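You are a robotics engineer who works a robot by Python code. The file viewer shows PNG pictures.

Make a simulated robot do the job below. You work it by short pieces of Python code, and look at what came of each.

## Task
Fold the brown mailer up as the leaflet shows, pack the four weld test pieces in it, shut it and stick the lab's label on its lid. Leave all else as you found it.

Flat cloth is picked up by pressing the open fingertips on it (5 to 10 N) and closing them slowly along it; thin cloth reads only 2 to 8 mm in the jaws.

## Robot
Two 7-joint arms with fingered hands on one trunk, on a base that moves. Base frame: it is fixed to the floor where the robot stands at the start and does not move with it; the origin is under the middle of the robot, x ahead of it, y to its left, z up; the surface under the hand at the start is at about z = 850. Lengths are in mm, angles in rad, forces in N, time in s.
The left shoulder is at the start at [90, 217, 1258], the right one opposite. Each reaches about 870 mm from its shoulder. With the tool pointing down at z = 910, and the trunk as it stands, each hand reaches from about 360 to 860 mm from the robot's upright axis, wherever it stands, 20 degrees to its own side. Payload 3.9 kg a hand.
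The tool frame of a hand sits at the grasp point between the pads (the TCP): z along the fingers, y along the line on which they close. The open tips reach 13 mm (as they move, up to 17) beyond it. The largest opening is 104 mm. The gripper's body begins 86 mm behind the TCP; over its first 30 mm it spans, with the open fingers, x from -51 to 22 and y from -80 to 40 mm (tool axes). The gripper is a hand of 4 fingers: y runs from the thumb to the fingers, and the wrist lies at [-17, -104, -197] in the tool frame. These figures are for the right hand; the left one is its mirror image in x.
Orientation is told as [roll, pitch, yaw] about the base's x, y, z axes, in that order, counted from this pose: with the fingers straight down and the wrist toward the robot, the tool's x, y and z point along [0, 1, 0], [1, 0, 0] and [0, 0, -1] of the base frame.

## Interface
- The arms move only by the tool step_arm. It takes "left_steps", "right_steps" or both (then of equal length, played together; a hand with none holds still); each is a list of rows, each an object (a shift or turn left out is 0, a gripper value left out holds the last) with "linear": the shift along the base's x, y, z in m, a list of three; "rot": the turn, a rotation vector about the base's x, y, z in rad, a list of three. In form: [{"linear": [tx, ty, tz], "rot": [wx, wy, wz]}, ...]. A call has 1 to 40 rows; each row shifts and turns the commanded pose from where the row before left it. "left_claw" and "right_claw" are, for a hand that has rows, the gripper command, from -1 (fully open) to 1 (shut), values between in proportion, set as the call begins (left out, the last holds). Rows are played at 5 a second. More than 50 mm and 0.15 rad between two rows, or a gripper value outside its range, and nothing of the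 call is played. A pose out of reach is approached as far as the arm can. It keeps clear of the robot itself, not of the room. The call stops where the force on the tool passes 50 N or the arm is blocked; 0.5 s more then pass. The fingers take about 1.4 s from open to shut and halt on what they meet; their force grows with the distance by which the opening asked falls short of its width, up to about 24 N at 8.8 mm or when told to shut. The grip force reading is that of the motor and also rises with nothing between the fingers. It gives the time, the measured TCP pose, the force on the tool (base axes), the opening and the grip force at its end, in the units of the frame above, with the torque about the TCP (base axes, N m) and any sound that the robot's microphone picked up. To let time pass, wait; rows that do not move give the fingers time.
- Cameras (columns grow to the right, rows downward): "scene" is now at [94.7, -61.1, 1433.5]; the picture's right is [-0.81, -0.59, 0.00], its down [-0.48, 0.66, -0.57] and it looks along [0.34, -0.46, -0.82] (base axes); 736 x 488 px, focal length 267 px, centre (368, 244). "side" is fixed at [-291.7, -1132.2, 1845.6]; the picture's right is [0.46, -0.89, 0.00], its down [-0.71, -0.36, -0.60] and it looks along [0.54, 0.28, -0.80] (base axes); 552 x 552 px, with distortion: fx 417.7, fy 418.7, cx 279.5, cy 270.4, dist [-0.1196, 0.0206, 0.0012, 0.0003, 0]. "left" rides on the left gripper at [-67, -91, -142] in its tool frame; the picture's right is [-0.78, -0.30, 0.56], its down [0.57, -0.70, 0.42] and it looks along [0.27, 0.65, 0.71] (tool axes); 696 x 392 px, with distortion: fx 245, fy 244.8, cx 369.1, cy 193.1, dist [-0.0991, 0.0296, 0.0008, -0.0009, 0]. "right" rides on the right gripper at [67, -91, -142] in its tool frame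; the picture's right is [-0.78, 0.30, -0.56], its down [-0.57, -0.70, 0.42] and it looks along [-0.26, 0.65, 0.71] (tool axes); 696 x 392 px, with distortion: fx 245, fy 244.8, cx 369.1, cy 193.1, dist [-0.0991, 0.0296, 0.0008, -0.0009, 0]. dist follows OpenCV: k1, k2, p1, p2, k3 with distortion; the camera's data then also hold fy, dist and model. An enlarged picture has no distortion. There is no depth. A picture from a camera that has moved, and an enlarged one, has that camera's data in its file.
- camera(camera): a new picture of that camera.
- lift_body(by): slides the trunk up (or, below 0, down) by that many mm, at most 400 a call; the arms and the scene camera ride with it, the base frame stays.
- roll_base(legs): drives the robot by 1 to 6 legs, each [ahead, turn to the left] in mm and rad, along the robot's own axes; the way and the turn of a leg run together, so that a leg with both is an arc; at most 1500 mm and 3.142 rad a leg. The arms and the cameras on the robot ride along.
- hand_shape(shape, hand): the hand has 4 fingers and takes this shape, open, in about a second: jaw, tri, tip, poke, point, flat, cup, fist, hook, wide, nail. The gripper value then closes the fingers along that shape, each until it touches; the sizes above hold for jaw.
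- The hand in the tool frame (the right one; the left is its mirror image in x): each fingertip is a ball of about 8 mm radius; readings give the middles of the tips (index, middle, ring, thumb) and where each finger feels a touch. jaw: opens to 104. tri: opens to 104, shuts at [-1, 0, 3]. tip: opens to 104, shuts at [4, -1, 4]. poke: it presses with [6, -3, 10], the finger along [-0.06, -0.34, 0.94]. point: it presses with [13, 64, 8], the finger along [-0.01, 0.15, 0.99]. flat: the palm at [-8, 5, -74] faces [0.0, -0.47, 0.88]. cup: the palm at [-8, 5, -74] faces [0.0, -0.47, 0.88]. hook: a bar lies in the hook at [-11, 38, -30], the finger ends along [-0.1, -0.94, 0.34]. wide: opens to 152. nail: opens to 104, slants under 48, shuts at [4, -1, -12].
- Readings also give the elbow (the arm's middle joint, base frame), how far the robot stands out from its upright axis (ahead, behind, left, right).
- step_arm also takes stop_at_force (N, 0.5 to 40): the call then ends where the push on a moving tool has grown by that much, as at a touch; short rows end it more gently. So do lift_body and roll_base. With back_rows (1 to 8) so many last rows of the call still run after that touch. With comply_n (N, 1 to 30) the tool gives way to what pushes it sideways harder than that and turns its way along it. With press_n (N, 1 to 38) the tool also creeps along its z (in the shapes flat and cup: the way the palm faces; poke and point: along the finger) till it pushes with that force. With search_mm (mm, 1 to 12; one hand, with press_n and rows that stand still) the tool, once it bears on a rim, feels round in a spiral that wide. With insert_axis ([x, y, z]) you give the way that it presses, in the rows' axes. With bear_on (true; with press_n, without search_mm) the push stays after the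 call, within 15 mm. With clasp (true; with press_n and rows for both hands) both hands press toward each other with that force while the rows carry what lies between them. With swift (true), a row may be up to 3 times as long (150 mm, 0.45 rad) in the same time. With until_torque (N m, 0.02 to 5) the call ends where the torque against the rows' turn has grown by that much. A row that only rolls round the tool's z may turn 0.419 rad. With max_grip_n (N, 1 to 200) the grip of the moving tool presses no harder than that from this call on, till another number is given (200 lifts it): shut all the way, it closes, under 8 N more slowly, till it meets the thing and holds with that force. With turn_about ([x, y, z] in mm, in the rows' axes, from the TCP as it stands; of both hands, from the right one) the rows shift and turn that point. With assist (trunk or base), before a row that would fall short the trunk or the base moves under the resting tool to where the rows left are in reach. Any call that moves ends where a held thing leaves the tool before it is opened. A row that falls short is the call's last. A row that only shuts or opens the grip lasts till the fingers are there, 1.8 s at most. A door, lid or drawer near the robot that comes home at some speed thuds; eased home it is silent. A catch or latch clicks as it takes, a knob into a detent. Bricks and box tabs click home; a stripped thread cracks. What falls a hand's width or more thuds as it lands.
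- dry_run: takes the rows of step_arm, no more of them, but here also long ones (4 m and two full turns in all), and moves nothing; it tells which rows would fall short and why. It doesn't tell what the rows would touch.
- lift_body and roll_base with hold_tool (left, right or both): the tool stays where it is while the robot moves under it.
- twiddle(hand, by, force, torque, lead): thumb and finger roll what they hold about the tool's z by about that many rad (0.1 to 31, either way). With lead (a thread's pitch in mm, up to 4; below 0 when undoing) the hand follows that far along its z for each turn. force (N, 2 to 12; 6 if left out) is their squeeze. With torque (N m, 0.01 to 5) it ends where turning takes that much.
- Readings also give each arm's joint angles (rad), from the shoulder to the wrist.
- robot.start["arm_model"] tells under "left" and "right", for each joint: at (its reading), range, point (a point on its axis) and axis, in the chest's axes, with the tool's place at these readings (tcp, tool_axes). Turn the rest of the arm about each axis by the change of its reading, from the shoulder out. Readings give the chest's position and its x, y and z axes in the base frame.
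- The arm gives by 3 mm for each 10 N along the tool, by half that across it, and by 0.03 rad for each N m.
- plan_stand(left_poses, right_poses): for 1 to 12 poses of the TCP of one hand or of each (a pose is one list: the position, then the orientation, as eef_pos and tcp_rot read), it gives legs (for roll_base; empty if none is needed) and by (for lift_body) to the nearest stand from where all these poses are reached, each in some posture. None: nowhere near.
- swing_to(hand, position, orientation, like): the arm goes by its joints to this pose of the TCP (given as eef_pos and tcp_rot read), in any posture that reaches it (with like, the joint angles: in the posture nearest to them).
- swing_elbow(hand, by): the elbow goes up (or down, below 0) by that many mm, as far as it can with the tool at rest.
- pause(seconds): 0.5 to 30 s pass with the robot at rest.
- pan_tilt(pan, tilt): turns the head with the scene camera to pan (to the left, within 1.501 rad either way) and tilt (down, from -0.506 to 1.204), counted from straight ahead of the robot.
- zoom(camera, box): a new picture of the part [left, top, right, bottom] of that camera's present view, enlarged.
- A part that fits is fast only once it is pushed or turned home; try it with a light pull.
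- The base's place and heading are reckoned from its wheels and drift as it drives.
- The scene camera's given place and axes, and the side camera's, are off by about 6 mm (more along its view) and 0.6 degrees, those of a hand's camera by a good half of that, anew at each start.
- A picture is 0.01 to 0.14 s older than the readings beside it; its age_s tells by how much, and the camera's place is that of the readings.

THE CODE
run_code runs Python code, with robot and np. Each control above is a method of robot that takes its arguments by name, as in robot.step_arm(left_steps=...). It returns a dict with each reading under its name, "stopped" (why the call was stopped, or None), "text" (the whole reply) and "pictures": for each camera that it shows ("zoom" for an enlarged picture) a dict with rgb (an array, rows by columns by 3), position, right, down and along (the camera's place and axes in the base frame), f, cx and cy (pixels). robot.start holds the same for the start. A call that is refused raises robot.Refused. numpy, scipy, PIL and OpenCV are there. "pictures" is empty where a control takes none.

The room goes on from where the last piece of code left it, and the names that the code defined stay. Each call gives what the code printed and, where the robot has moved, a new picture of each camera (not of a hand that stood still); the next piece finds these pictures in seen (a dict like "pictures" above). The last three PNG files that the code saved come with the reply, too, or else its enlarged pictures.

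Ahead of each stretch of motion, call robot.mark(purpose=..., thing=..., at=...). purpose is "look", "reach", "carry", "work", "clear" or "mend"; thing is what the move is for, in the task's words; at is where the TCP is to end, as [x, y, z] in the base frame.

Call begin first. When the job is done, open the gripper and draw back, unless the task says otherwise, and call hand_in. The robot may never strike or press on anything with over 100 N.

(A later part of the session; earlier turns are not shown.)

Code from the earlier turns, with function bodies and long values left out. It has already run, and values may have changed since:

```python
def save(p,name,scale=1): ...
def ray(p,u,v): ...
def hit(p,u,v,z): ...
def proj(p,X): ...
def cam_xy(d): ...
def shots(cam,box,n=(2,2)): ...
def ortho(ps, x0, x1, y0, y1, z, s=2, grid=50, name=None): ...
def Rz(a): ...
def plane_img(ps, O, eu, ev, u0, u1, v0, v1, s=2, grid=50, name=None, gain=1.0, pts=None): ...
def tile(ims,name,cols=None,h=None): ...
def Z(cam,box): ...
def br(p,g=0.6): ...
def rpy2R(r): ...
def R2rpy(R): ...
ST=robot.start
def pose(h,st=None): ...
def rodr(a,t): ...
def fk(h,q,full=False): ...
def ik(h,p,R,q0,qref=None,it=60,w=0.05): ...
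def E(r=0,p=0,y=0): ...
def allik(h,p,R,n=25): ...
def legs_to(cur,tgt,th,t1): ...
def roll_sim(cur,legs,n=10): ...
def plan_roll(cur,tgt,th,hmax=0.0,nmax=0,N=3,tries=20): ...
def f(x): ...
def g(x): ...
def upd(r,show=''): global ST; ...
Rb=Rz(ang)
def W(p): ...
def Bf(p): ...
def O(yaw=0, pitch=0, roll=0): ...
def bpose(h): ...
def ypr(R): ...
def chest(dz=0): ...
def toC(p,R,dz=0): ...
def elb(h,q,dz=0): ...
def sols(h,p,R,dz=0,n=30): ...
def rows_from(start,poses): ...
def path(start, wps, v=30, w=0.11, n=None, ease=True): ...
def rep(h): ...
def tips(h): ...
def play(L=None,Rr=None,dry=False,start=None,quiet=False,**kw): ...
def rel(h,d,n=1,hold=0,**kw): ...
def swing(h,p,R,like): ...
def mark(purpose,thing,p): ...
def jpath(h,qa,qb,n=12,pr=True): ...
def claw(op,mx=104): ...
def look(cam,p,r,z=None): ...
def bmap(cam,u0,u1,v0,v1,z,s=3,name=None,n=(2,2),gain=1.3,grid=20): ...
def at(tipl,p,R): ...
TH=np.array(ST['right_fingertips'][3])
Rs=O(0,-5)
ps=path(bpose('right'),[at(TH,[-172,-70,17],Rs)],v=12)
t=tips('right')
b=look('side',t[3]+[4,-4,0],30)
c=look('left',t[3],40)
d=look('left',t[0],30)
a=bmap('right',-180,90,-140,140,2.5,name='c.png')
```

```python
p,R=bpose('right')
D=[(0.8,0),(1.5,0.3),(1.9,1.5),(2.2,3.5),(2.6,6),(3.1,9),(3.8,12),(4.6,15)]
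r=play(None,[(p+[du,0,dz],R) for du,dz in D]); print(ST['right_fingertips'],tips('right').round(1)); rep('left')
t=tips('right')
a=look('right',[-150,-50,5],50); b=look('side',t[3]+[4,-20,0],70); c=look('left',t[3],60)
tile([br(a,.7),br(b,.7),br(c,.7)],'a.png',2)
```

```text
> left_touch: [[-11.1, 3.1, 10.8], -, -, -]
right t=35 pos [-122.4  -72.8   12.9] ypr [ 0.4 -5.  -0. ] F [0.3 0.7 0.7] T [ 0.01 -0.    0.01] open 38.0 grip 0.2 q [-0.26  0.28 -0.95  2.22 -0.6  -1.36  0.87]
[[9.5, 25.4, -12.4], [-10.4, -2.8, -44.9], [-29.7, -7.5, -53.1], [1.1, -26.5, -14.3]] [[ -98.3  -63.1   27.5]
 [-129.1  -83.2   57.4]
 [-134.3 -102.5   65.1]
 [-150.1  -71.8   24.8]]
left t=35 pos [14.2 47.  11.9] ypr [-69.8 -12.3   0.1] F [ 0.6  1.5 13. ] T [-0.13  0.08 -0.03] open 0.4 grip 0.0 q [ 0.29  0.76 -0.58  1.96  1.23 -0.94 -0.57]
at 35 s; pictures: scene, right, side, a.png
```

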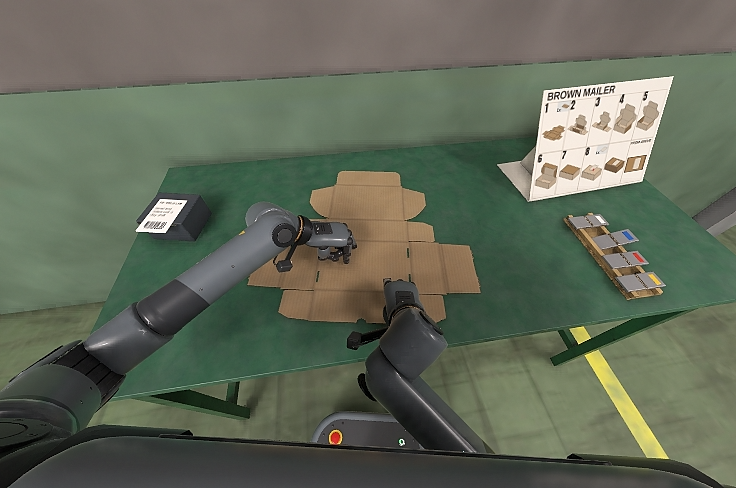

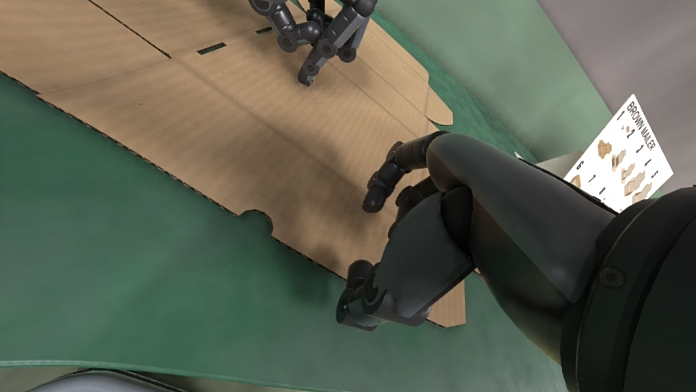

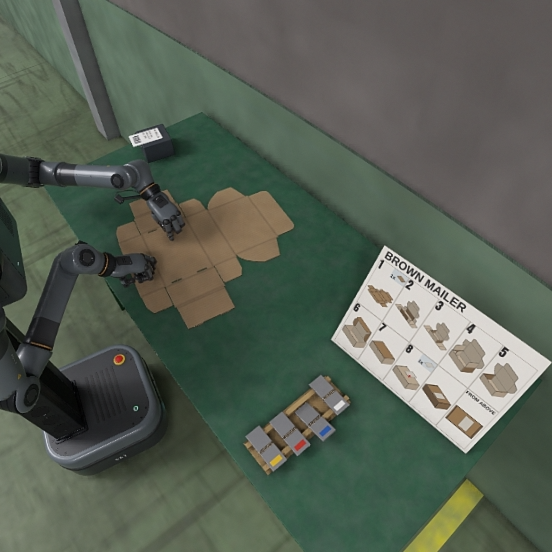

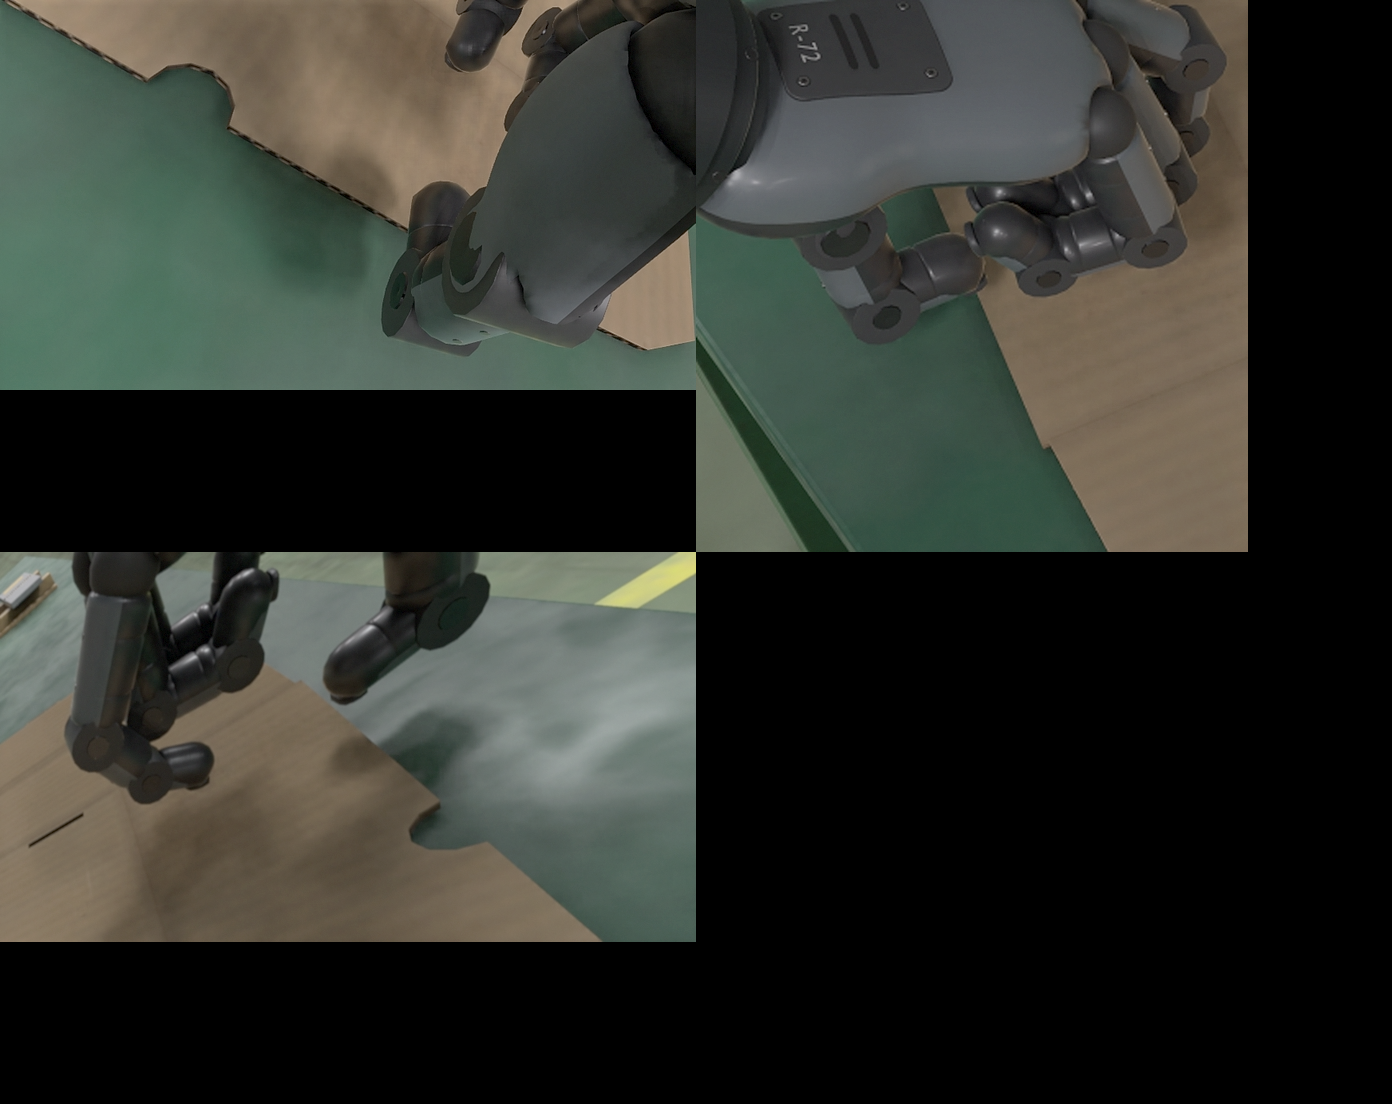

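```python
COR={'scene':Rb@[2,1.8,0],'side':np.array([4.8,13.9,0]),'right':np.array([-2,3.5,0]),'left':np.array([-3,-5.5,0])}
def fix(cam,p):
    p=dict(p); p['position']=np.array(p['position'])+(COR[cam] if cam in('scene','side') else pose(cam)[1]@COR[cam]); return p
def CAM(cam): return fix(cam,robot.camera(camera=cam)['pictures'][cam])
def Z(cam,box): return fix(cam,robot.zoom(camera=cam,box=[int(b) for b in box])['pictures']['zoom'])
def shots(cam,box,n=(2,2)):
    l,t,r_,b=box; w=(r_-l)/n[0]; h=(b-t)/n[1]
    return [Z(cam,[max(l+i*w-3,0),max(t+j*h-3,0),l+(i+1)*w+3,t+(j+1)*h+3]) for i in range(n[0]) for j in range(n[1])]
def look(cam,p,r):
    c=CAM(cam); X=W(p); q=proj(c,X); h,w=c['rgb'].shape[:2]
    s=c['f']*r/max(30,(X-c['position'])@c['along']); sx=s*w/h
    return Z(cam,[max(0,q[0]-sx),max(0,q[1]-s),min(w,q[0]+sx),min(h,q[1]+s)])
def bmap(cam,u0,u1,v0,v1,z,s=3,name=None,n=(2,2),gain=1.3,grid=20):
    c=CAM(cam); h,w=c['rgb'].shape[:2]
    G=np.array([W([u,v,z]) for u in np.linspace(u0,u1,12) for v in np.linspace(v0,v1,12)])
    D=G-c['position']; ok=(D@c['along'])>0.5*np.linalg.norm(D,axis=1); q=proj(c,G[ok])
    box=[max(4,q[:,0].min()),max(4,q[:,1].min()),min(w-4,q[:,0].max()),min(h-4,q[:,1].max())]
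    return plane_img([c]+shots(cam,box,n),W([0,0,z]),Rb[:,0],Rb[:,1],u0,u1,v0,v1,s=s,name=name,gain=gain,grid=grid)
a=bmap('scene',-290,100,-300,300,1,s=2.5,name='a.png')
a=bmap('right',-290,-100,-200,150,0,s=3,gain=1.8);b=bmap('side',-290,-100,-200,150,0,s=3,gain=1.8); tile([a,b],'b.png',1)
TH=np.array([1.3,-27,-13.5])
for yw in (15,30,45):
    print(yw); sols('right',*at(TH,[-220,-95,-10],O(yw,-25)),n=15)
```

```text
15
    [-1.11  0.03 -0.76  2.23 -0.69 -0.21  0.2 ] margin 0.04 elbow [-680. -203.  234.]
    [-1.12  0.01 -0.45  2.21 -2.32  0.21  1.98] margin 0.03 elbow [-679. -206.  232.]
    [-0.68  0.63 -0.62  2.48  2.57  0.62 -2.39] margin 0.03 elbow [-596. -399.  191.]
    [-0.78  0.47 -0.8   2.19 -1.21 -0.47  1.17] margin 0.32 elbow [-629. -349.  191.]
    [ 1.95 -0.37 -2.37  2.23 -2.54  1.71  0.05] margin 0.03 elbow [-201.  -44.  411.]
30
    [-0.83  0.43 -0.76  2.3  -0.5  -0.32  0.31] margin 0.22 elbow [-640. -336.  196.]
    [-0.38  0.96 -0.72  2.48  2.77  0.6  -2.28] margin 0.03 elbow [-500. -481.  214.]
    [ 1.32  0.73 -2.25  2.48  2.69  1.53 -1.05] margin 0.03 elbow [-146. -372.  348.]
    [-1.07 -0.03 -0.36  2.2  -2.11  0.52  1.69] margin 0.08 elbow [-668. -202.  218.]
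45
    [-0.59  0.76 -0.82  2.34 -0.24 -0.32  0.31] margin 0.17 elbow [-570. -431.  198.]
    [-0.81  0.34 -0.34  2.19 -2.04  0.56  1.91] margin 0.32 elbow [-631. -321.  182.]
    [-0.37  1.   -0.6   2.34 -2.83  0.31 -2.94] margin 0.03 elbow [-494. -489.  223.]
at 35 s; pictures: a.png, b.png
```

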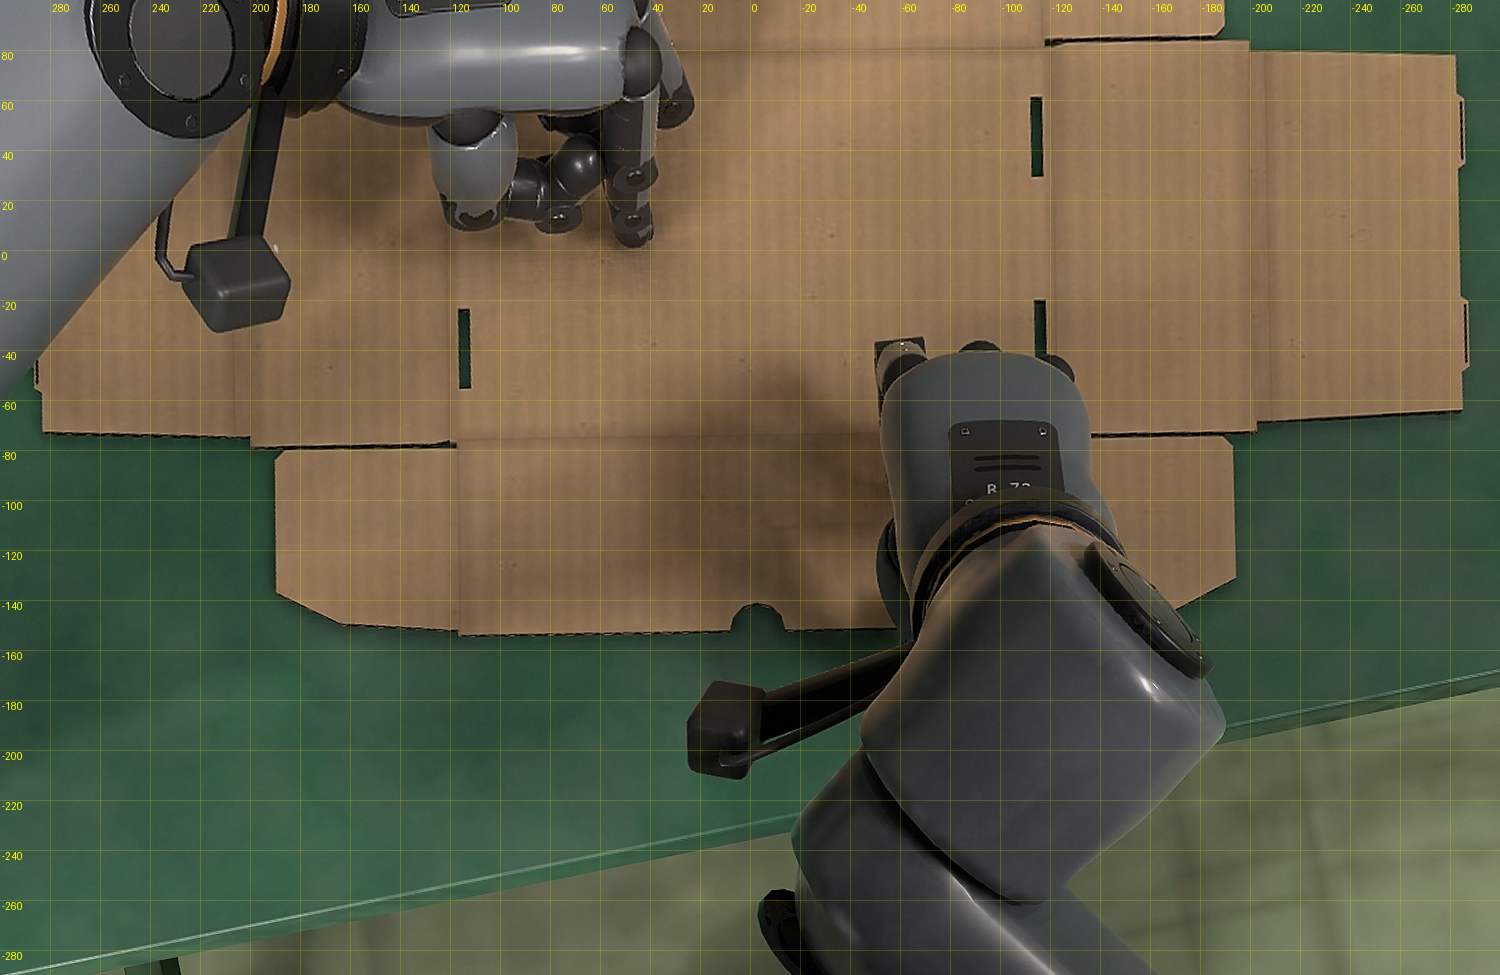

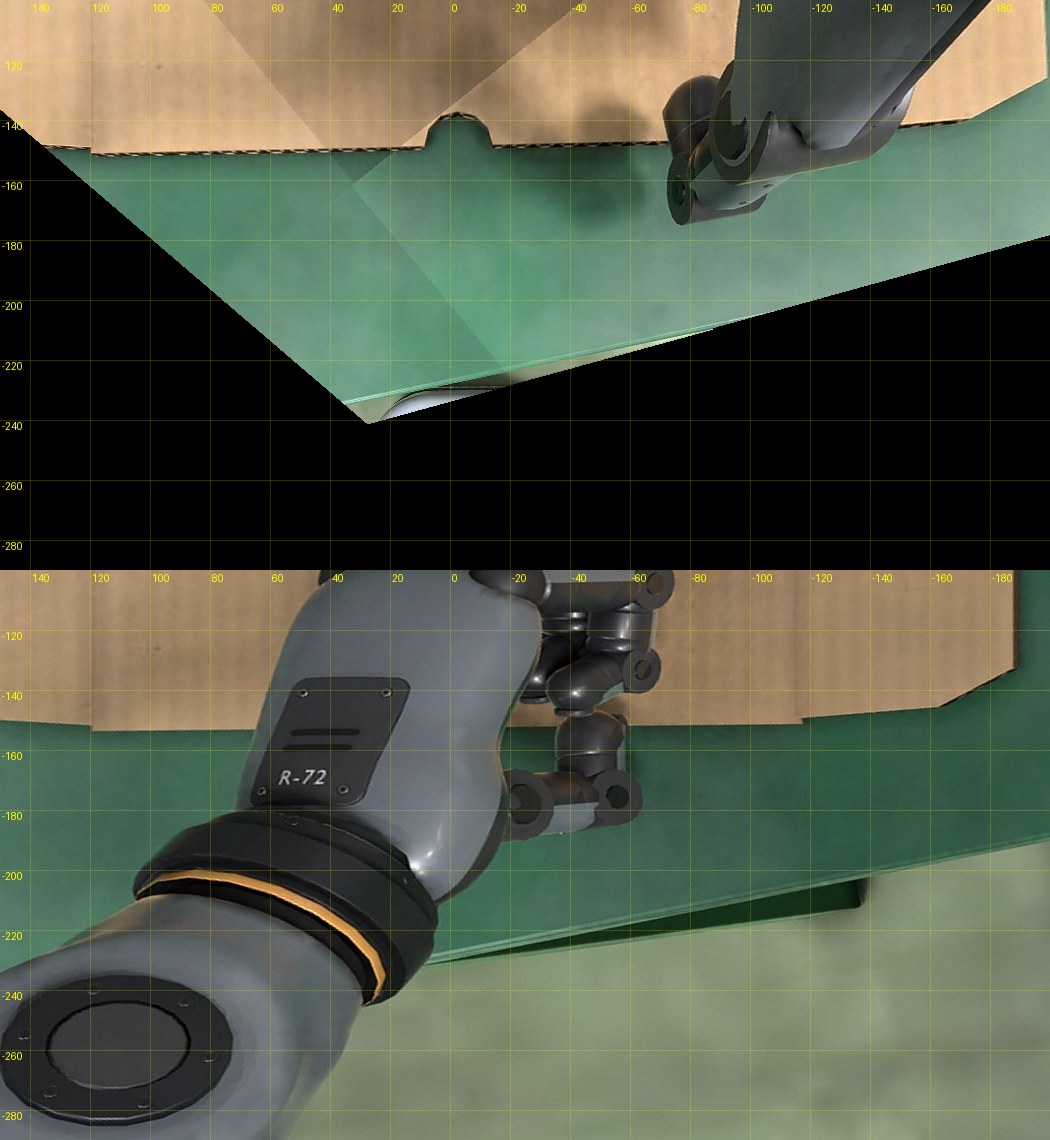

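```python
TH=np.array([1.3,-31,-13.0])
pr=path(bpose('right'),[at(TH,[-205,-85,32],O(15,-15)),at(TH,[-252,-108,18],O(28,-24)),at(TH,[-256,-110,2],O(28,-25))],n=14)
pl,Rl=bpose('left')
pl_=path((pl,Rl),[(pl+[-84,0,0.5],Rl)],n=14)
play(pl_,pr,dry=True)
```

```text
every row is in reach
left fingertips at the last pose, as now bent (base frame): [[265.0, -369.0, 853.0], [285.0, -361.0, 900.0], [305.0, -360.0, 907.0], [269.0, -357.0, 894.0]]
right fingertips at the last pose, as now bent (base frame): [[82.0, -393.0, 875.0], [41.0, -409.0, 893.0], [32.0, -427.0, 899.0], [34.0, -396.0, 855.0]]
at 35 s; pictures: scene, side
```

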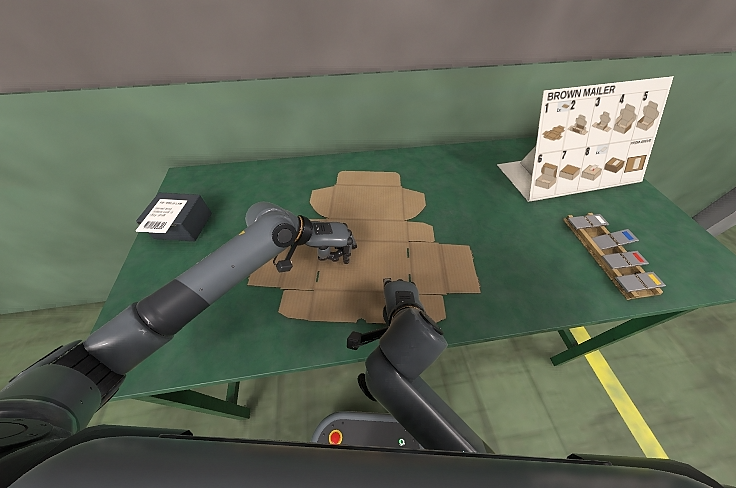

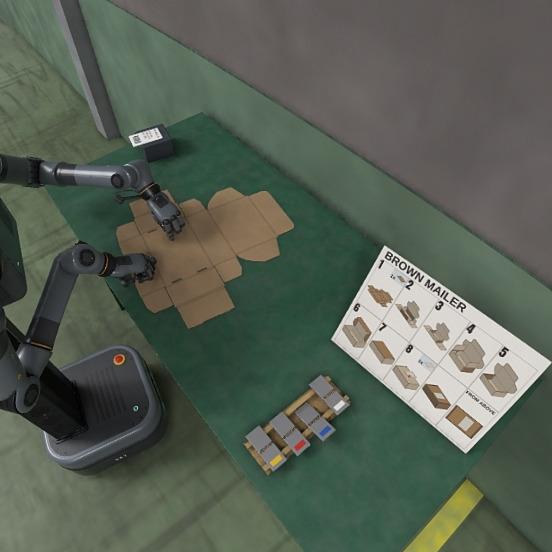

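```python
mark('carry','brown mailer',[-70,47,12])
play(pl_,pr,right_claw=claw(46)); print(ST['right_fingertips'],tips('right').round(1)); print(tips('left').round(1))
a=bmap('scene',-290,100,-300,300,2.5,s=2.5,name='a.png')
a=bmap('right',-290,-100,-200,150,2.5,s=3,gain=1.8);b=bmap('side',-290,-100,-200,150,2.5,s=3,gain=1.8); tile([a,b],'b.png',1)
```

```text
> left_touch: [[-11.5, -0.5, 10.4], -, -, -]
left t=38 pos [-68.3  47.5  12.5] ypr [-69.9 -12.5   0.2] F [ 4.4  1.9 14.9] T [-0.06  0.07 -0.02] open 0.4 grip 0.1 q [ 0.05  0.86 -0.56  2.23  1.09 -0.89 -0.48]
right t=38 pos [-226.3  -95.7    3.5] ypr [ 28.2 -24.6   0.1] F [0.  0.5 0.6] T [-0.    0.02  0.  ] open 46.8 grip 0.1 q [-0.7   0.84 -0.84  2.3  -1.17 -0.43  1.3 ]
[[10.0, 30.0, -11.7], [-10.4, -2.8, -44.9], [-29.7, -7.5, -53.1], [0.5, -31.7, -12.8]] [[-211.3  -76.3   26.6]
 [-240.1 -115.    43.2]
 [-237.7 -135.6   48.6]
 [-256.6 -111.4    2. ]]
[[-75.   47.1  10. ]
 [-61.4  63.8  56.4]
 [-46.3  75.2  64.4]
 [-78.7  55.9  50.7]]
at 38 s; pictures: scene, right, left, side, a.png, b.png
```

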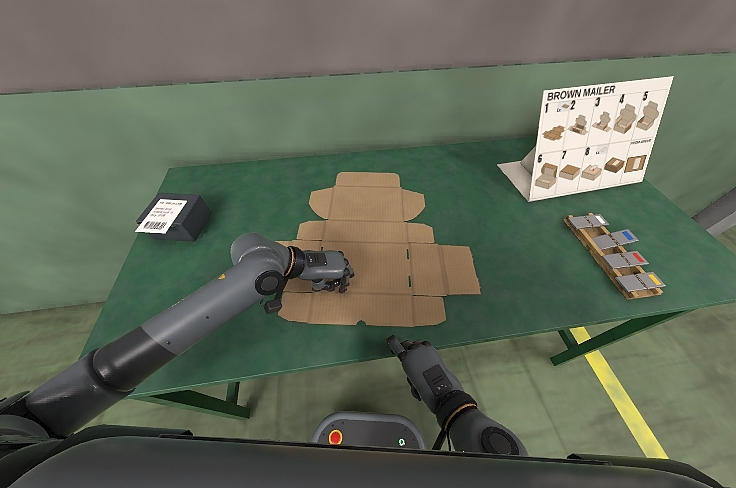

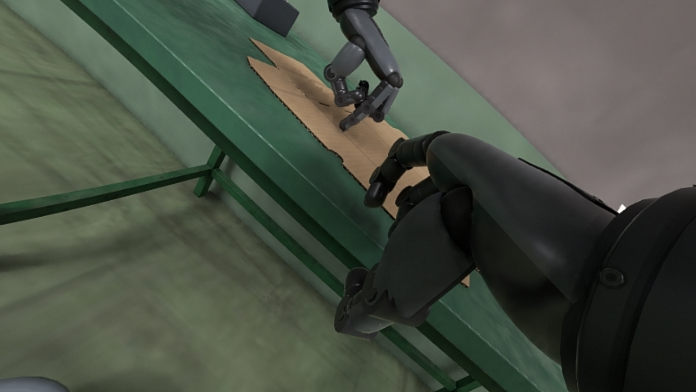

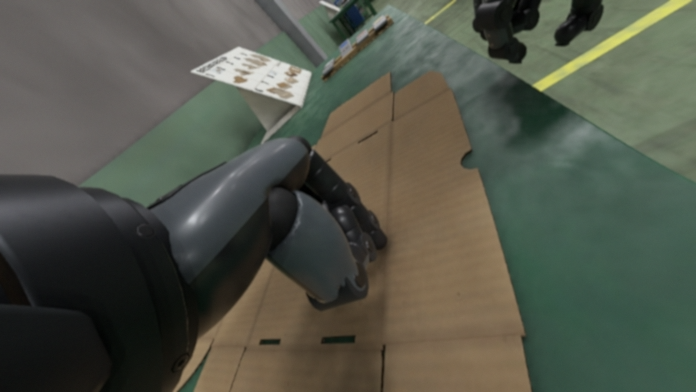

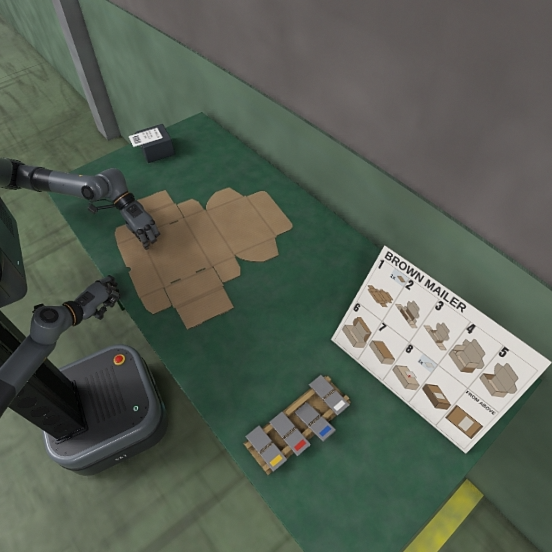

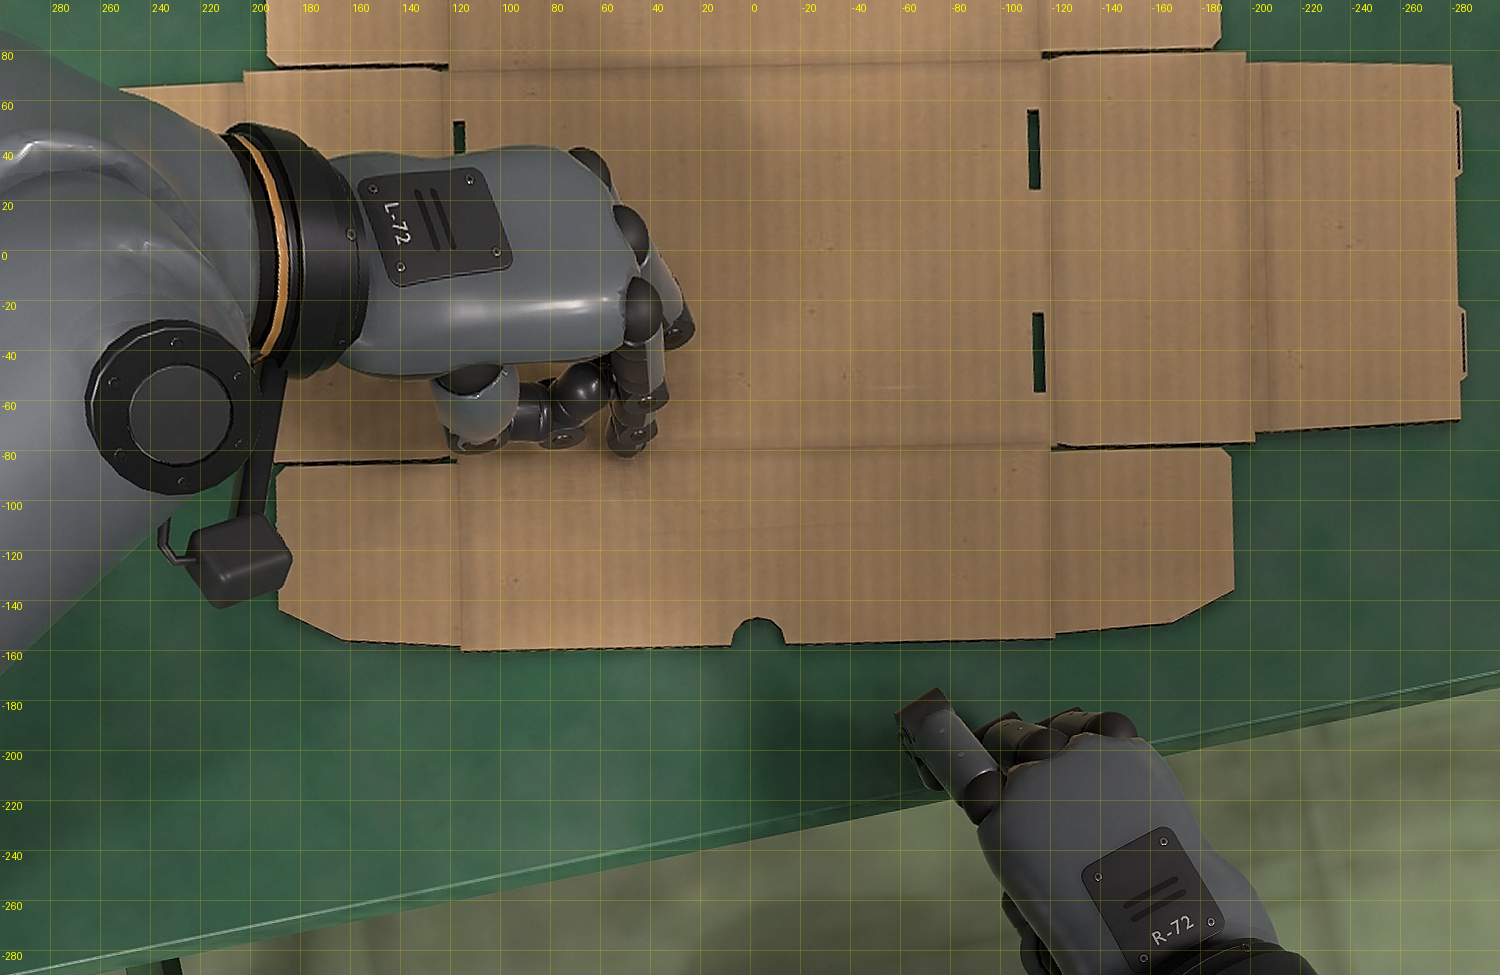

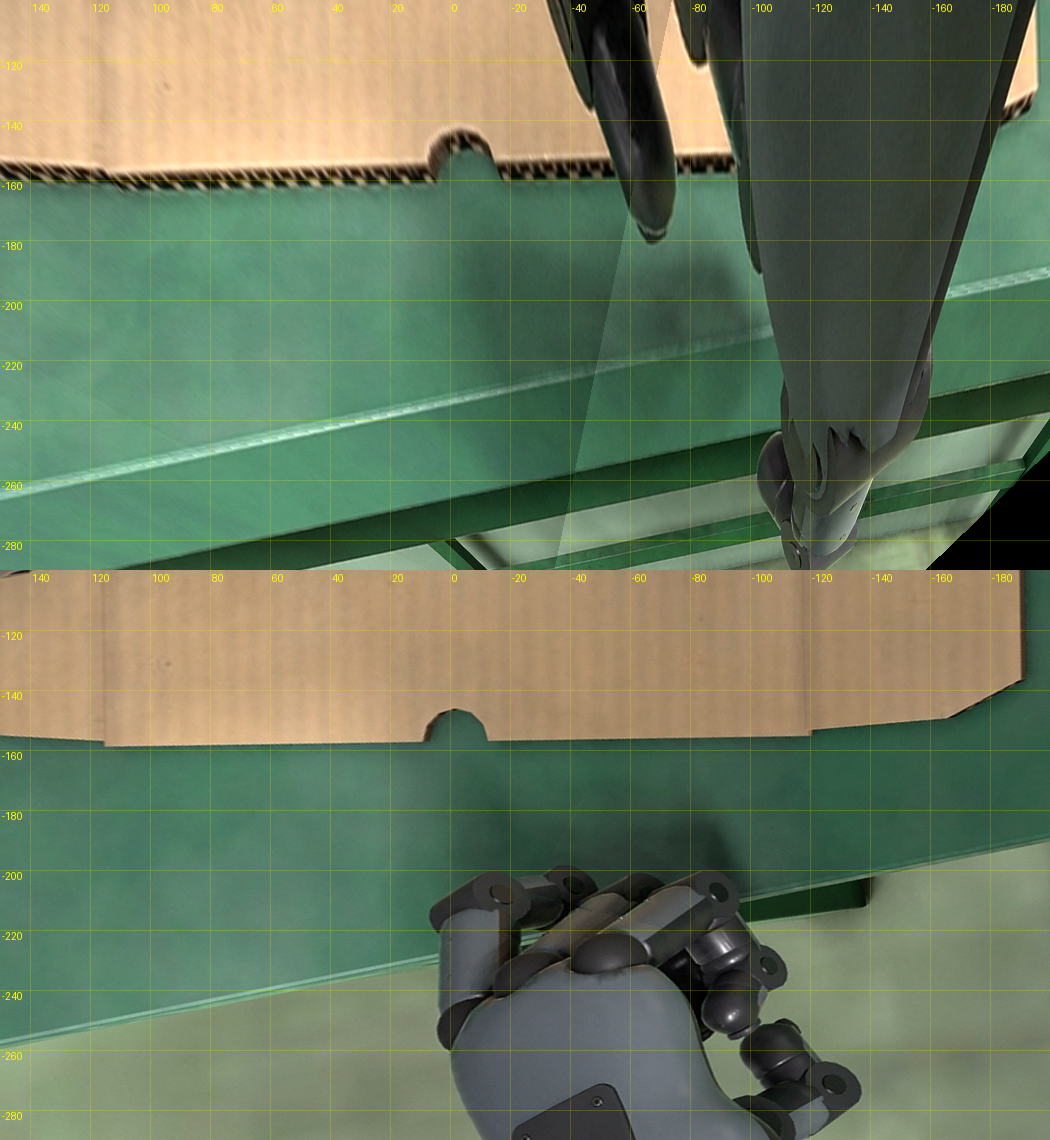

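```python
mark('mend','brown mailer',[0,42,14])
Rh=O(-82,-1)
play(path(bpose('left'),[([-60,46,30],O(-72,-10)),([0,42,36],Rh)],v=25))
r=upd(robot.hand_shape(shape='jaw',hand='left'))
r=rel('left',[0,0,-27],n=6,stop_at_force=3); print(tips('left').round(1))
r=rel('left',[0,0,0],n=3,press_n=8); print(tips('left').round(1))
```

```text
left t=39 pos [ 1.  40.2 29.4] ypr [-82.4  -0.5  -0.5] F [ 0.2  0.  -0.4] T [0.02 0.01 0.02] open 0.4 grip 0.1 q [ 0.48  0.77 -0.68  1.95  1.26 -1.18 -0.58]
STOPPED: stopped in row 5 (left hand): the force on the tool changed by as much as was asked; the commanded pose now lies on the row's line, as far along as the tool got
  > left_touch: [-, [14.2, 62.8, 12.1], -, -]
left t=42 pos [-1.3 41.6 14.4] ypr [-82.2  -0.6  -0.3] F [0.1 0.1 0.9] T [-0.   -0.01 -0.01] open 95.9 grip 0.1 q [ 0.46  0.76 -0.69  1.93  1.25 -1.16 -0.6 ]
[[ -5.  -15.2  10.5]
 [ 17.5 -15.1  11.2]
 [ 41.8 -11.6  15.2]
 [ -9.8 101.6  13. ]]
  > left_touch: [-, [11.5, 63.7, 12.3], -, [-0.7, -60.4, 9.0]]
left t=43 pos [-2.5 40.7 13.4] ypr [-82.3  -1.1   0.1] F [-0.5  0.2  5.5] T [-0.31 -0.09 -0.03] open 95.3 grip 0.0 q [ 0.45  0.76 -0.69  1.93  1.25 -1.15 -0.61]
[[ -6.3 -16.1  10. ]
 [ 15.8 -16.8  12.2]
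 [ 40.4 -12.6  15. ]
 [-10.8 100.7  11.4]]
at 43 s; pictures: scene, left, side
```

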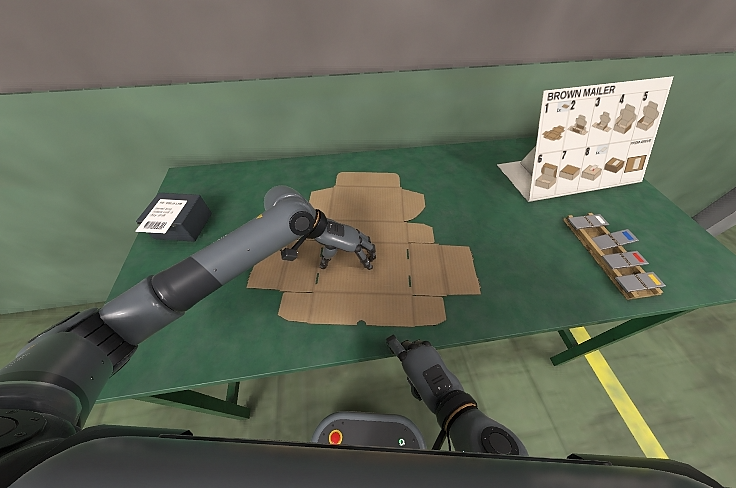

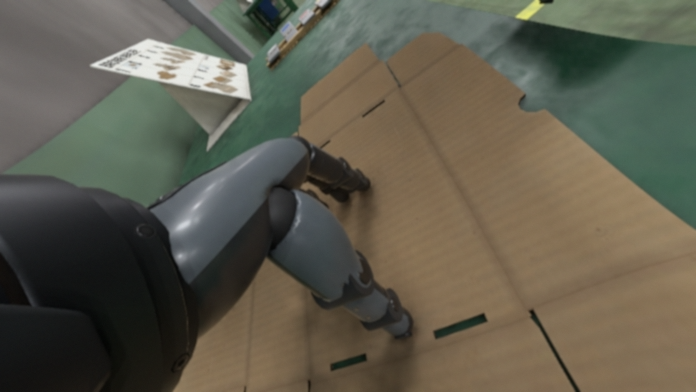

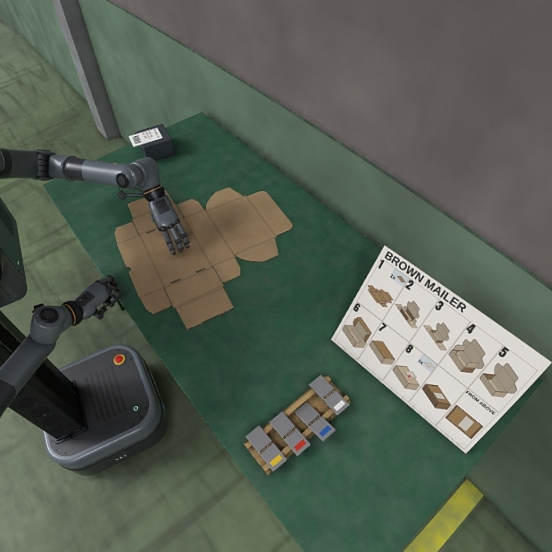

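```python
mark('carry','brown mailer',[-80,41,13])
p,R=bpose('left')
r=play(path((p,R),[(p+[-79,0,0],R)],n=10)+[(p+[-79,0,0],R)]*2,press_n=8,bear_on=True); print(tips('left').round(1))
a=bmap('scene',-290,100,-300,300,2.5,s=2.5,name='a.png')
a=bmap('right',-290,-100,-200,150,2.5,s=3,gain=1.8);b=bmap('side',-290,-100,-200,150,2.5,s=3,gain=1.8); tile([a,b],'b.png',1)
```

```text
> left_touch: [-, [9.8, 62.6, 11.2], -, -]
left t=46 pos [-79.1  41.6  13.4] ypr [-81.8  -1.4   0.1] F [3.  0.8 7.1] T [-0.41 -0.17  0.2 ] open 98.3 grip 0.0 q [ 0.26  0.87 -0.69  2.21  1.13 -1.1  -0.49]
[[-82.4 -15.2  10.2]
 [-59.9 -15.3  10.8]
 [-35.7 -11.3  15.3]
 [-87.9 101.5  11.1]]
at 46 s; pictures: scene, left, side, a.png, b.png
```

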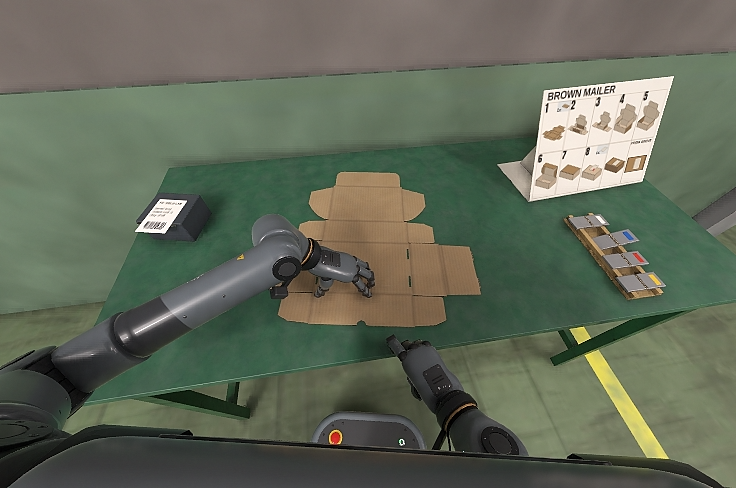

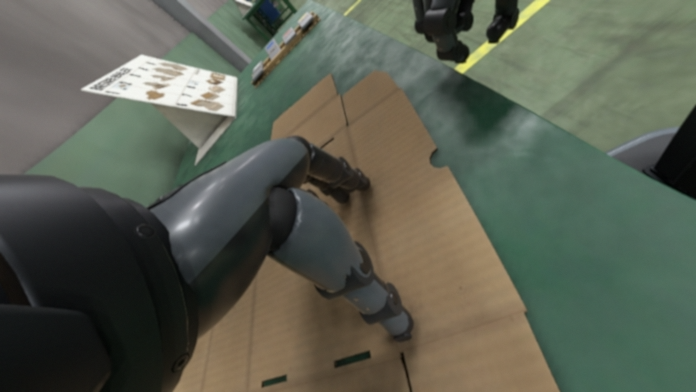

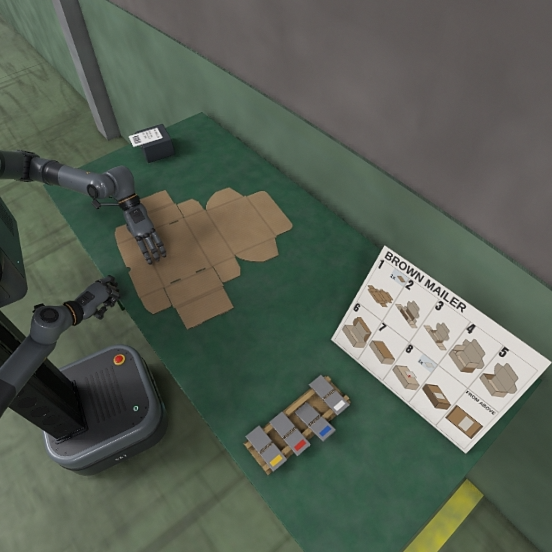

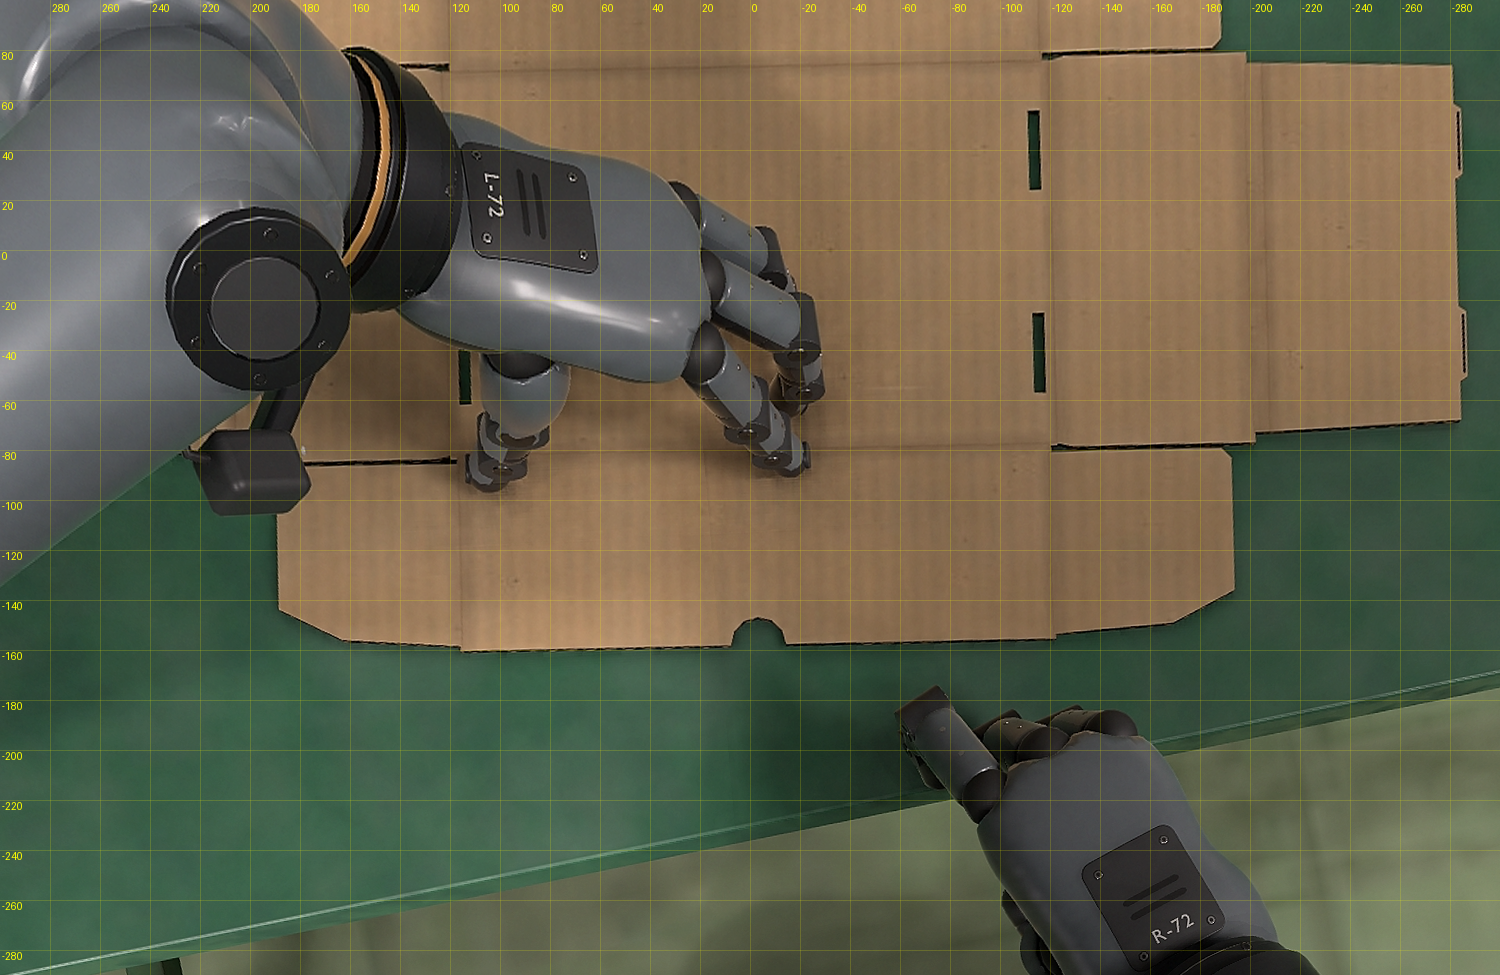

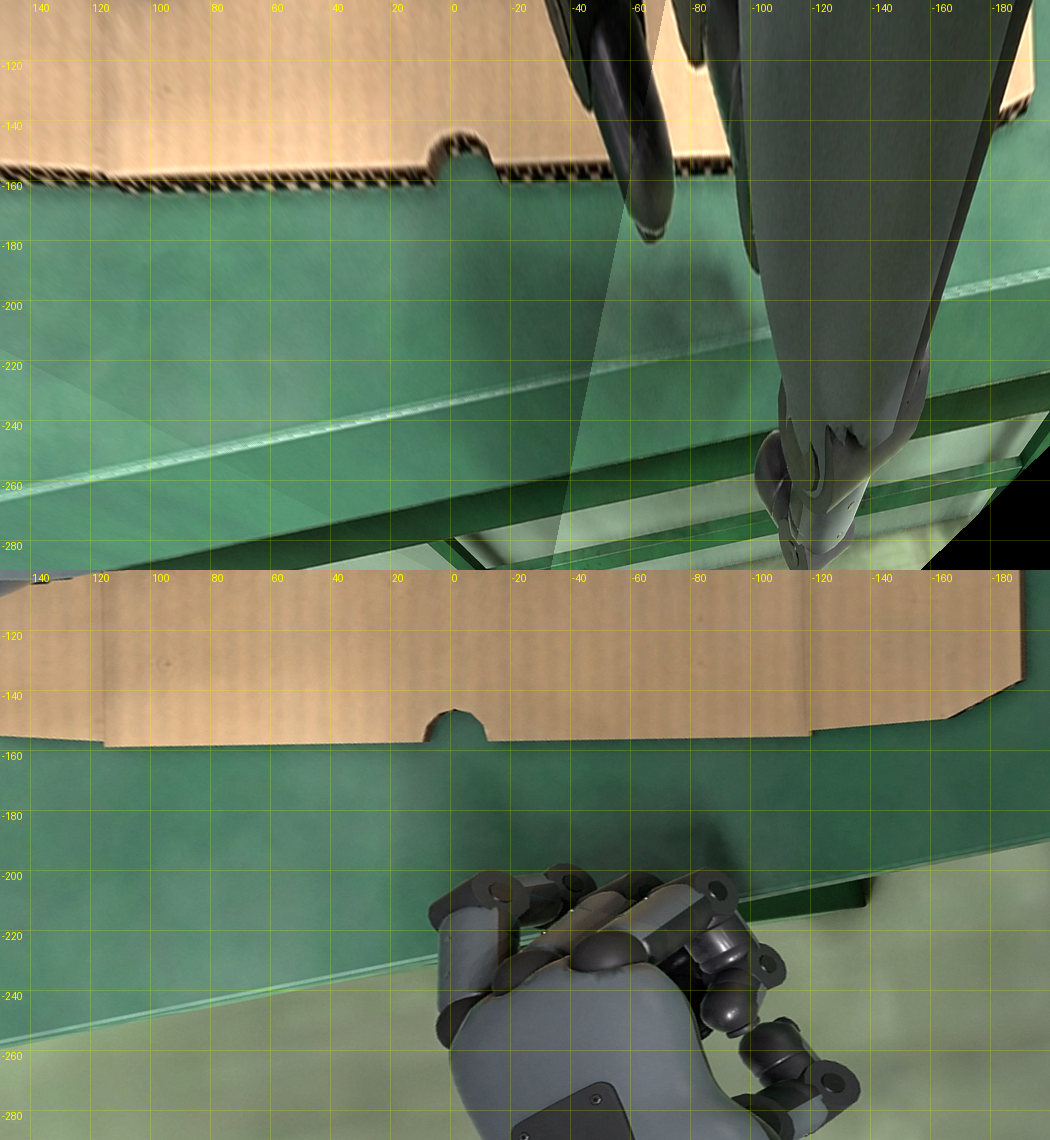

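```python
THL=np.array([-0.3,-59.8,0.9]); Rh=O(-42,-6)
mark('mend','brown mailer',[50,-20,20])
p,R=bpose('left')
play(path((p,R),[(p+[8,0,16],R),at(THL,[8,20,27],Rh)],v=28))
r=rel('left',[0,0,-20],n=5,stop_at_force=3); print(tips('left').round(1))
mark('carry','brown mailer',[-30,-20,20])
p,R=bpose('left')
r=play([(p,R)]*2+path((p,R),[(p+[-20,0,0],R)],n=4),press_n=7,bear_on=True); print(tips('left').round(1))
a=bmap('scene',-290,100,-300,300,2.5,s=2.5,name='a.png')
```

```text
left t=48 pos [ 49.5 -19.   29.6] ypr [-42.6  -4.9  -0.5] F [-0.2  0.2 -0.2] T [ 0.01 -0.    0.01] open 98.8 grip 0.0 q [ 0.39  0.5  -0.74  1.91  0.51 -1.08  0.22]
STOPPED: stopped in row 5 (left hand): the force on the tool changed by as much as was asked; the commanded pose now lies on the row's line, as far along as the tool got
  > left_touch: [-, -, -, [0.5, -61.0, 8.3]]
left t=50 pos [ 50.1 -20.6  17.1] ypr [-42.1  -4.8  -0.5] F [-0.1 -0.3  1.9] T [0.08 0.09 0.01] open 98.8 grip 0.1 q [ 0.38  0.49 -0.75  1.88  0.49 -1.05  0.22]
[[ 84.8 -67.7  18.6]
 [102.1 -53.8  17.7]
 [117.2 -33.5  22.1]
 [  6.3  19.8  11.5]]
  > left_touch: [-, -, -, [1.4, -65.7, 4.9]]
left t=51 pos [ 32.6 -20.2  12.4] ypr [-42.2  -4.6  -0.3] F [ 3.5 -0.3  6.4] T [ 0.26  0.25 -0.11] open 98.8 grip 0.0 q [ 0.34  0.51 -0.76  1.93  0.45 -1.06  0.24]
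[[ 67.2 -67.3  13.6]
 [ 84.5 -53.4  12.8]
 [ 99.6 -33.2  17.3]
 [-14.5  23.6   9.1]]
at 51 s; pictures: scene, left, side, a.png
```

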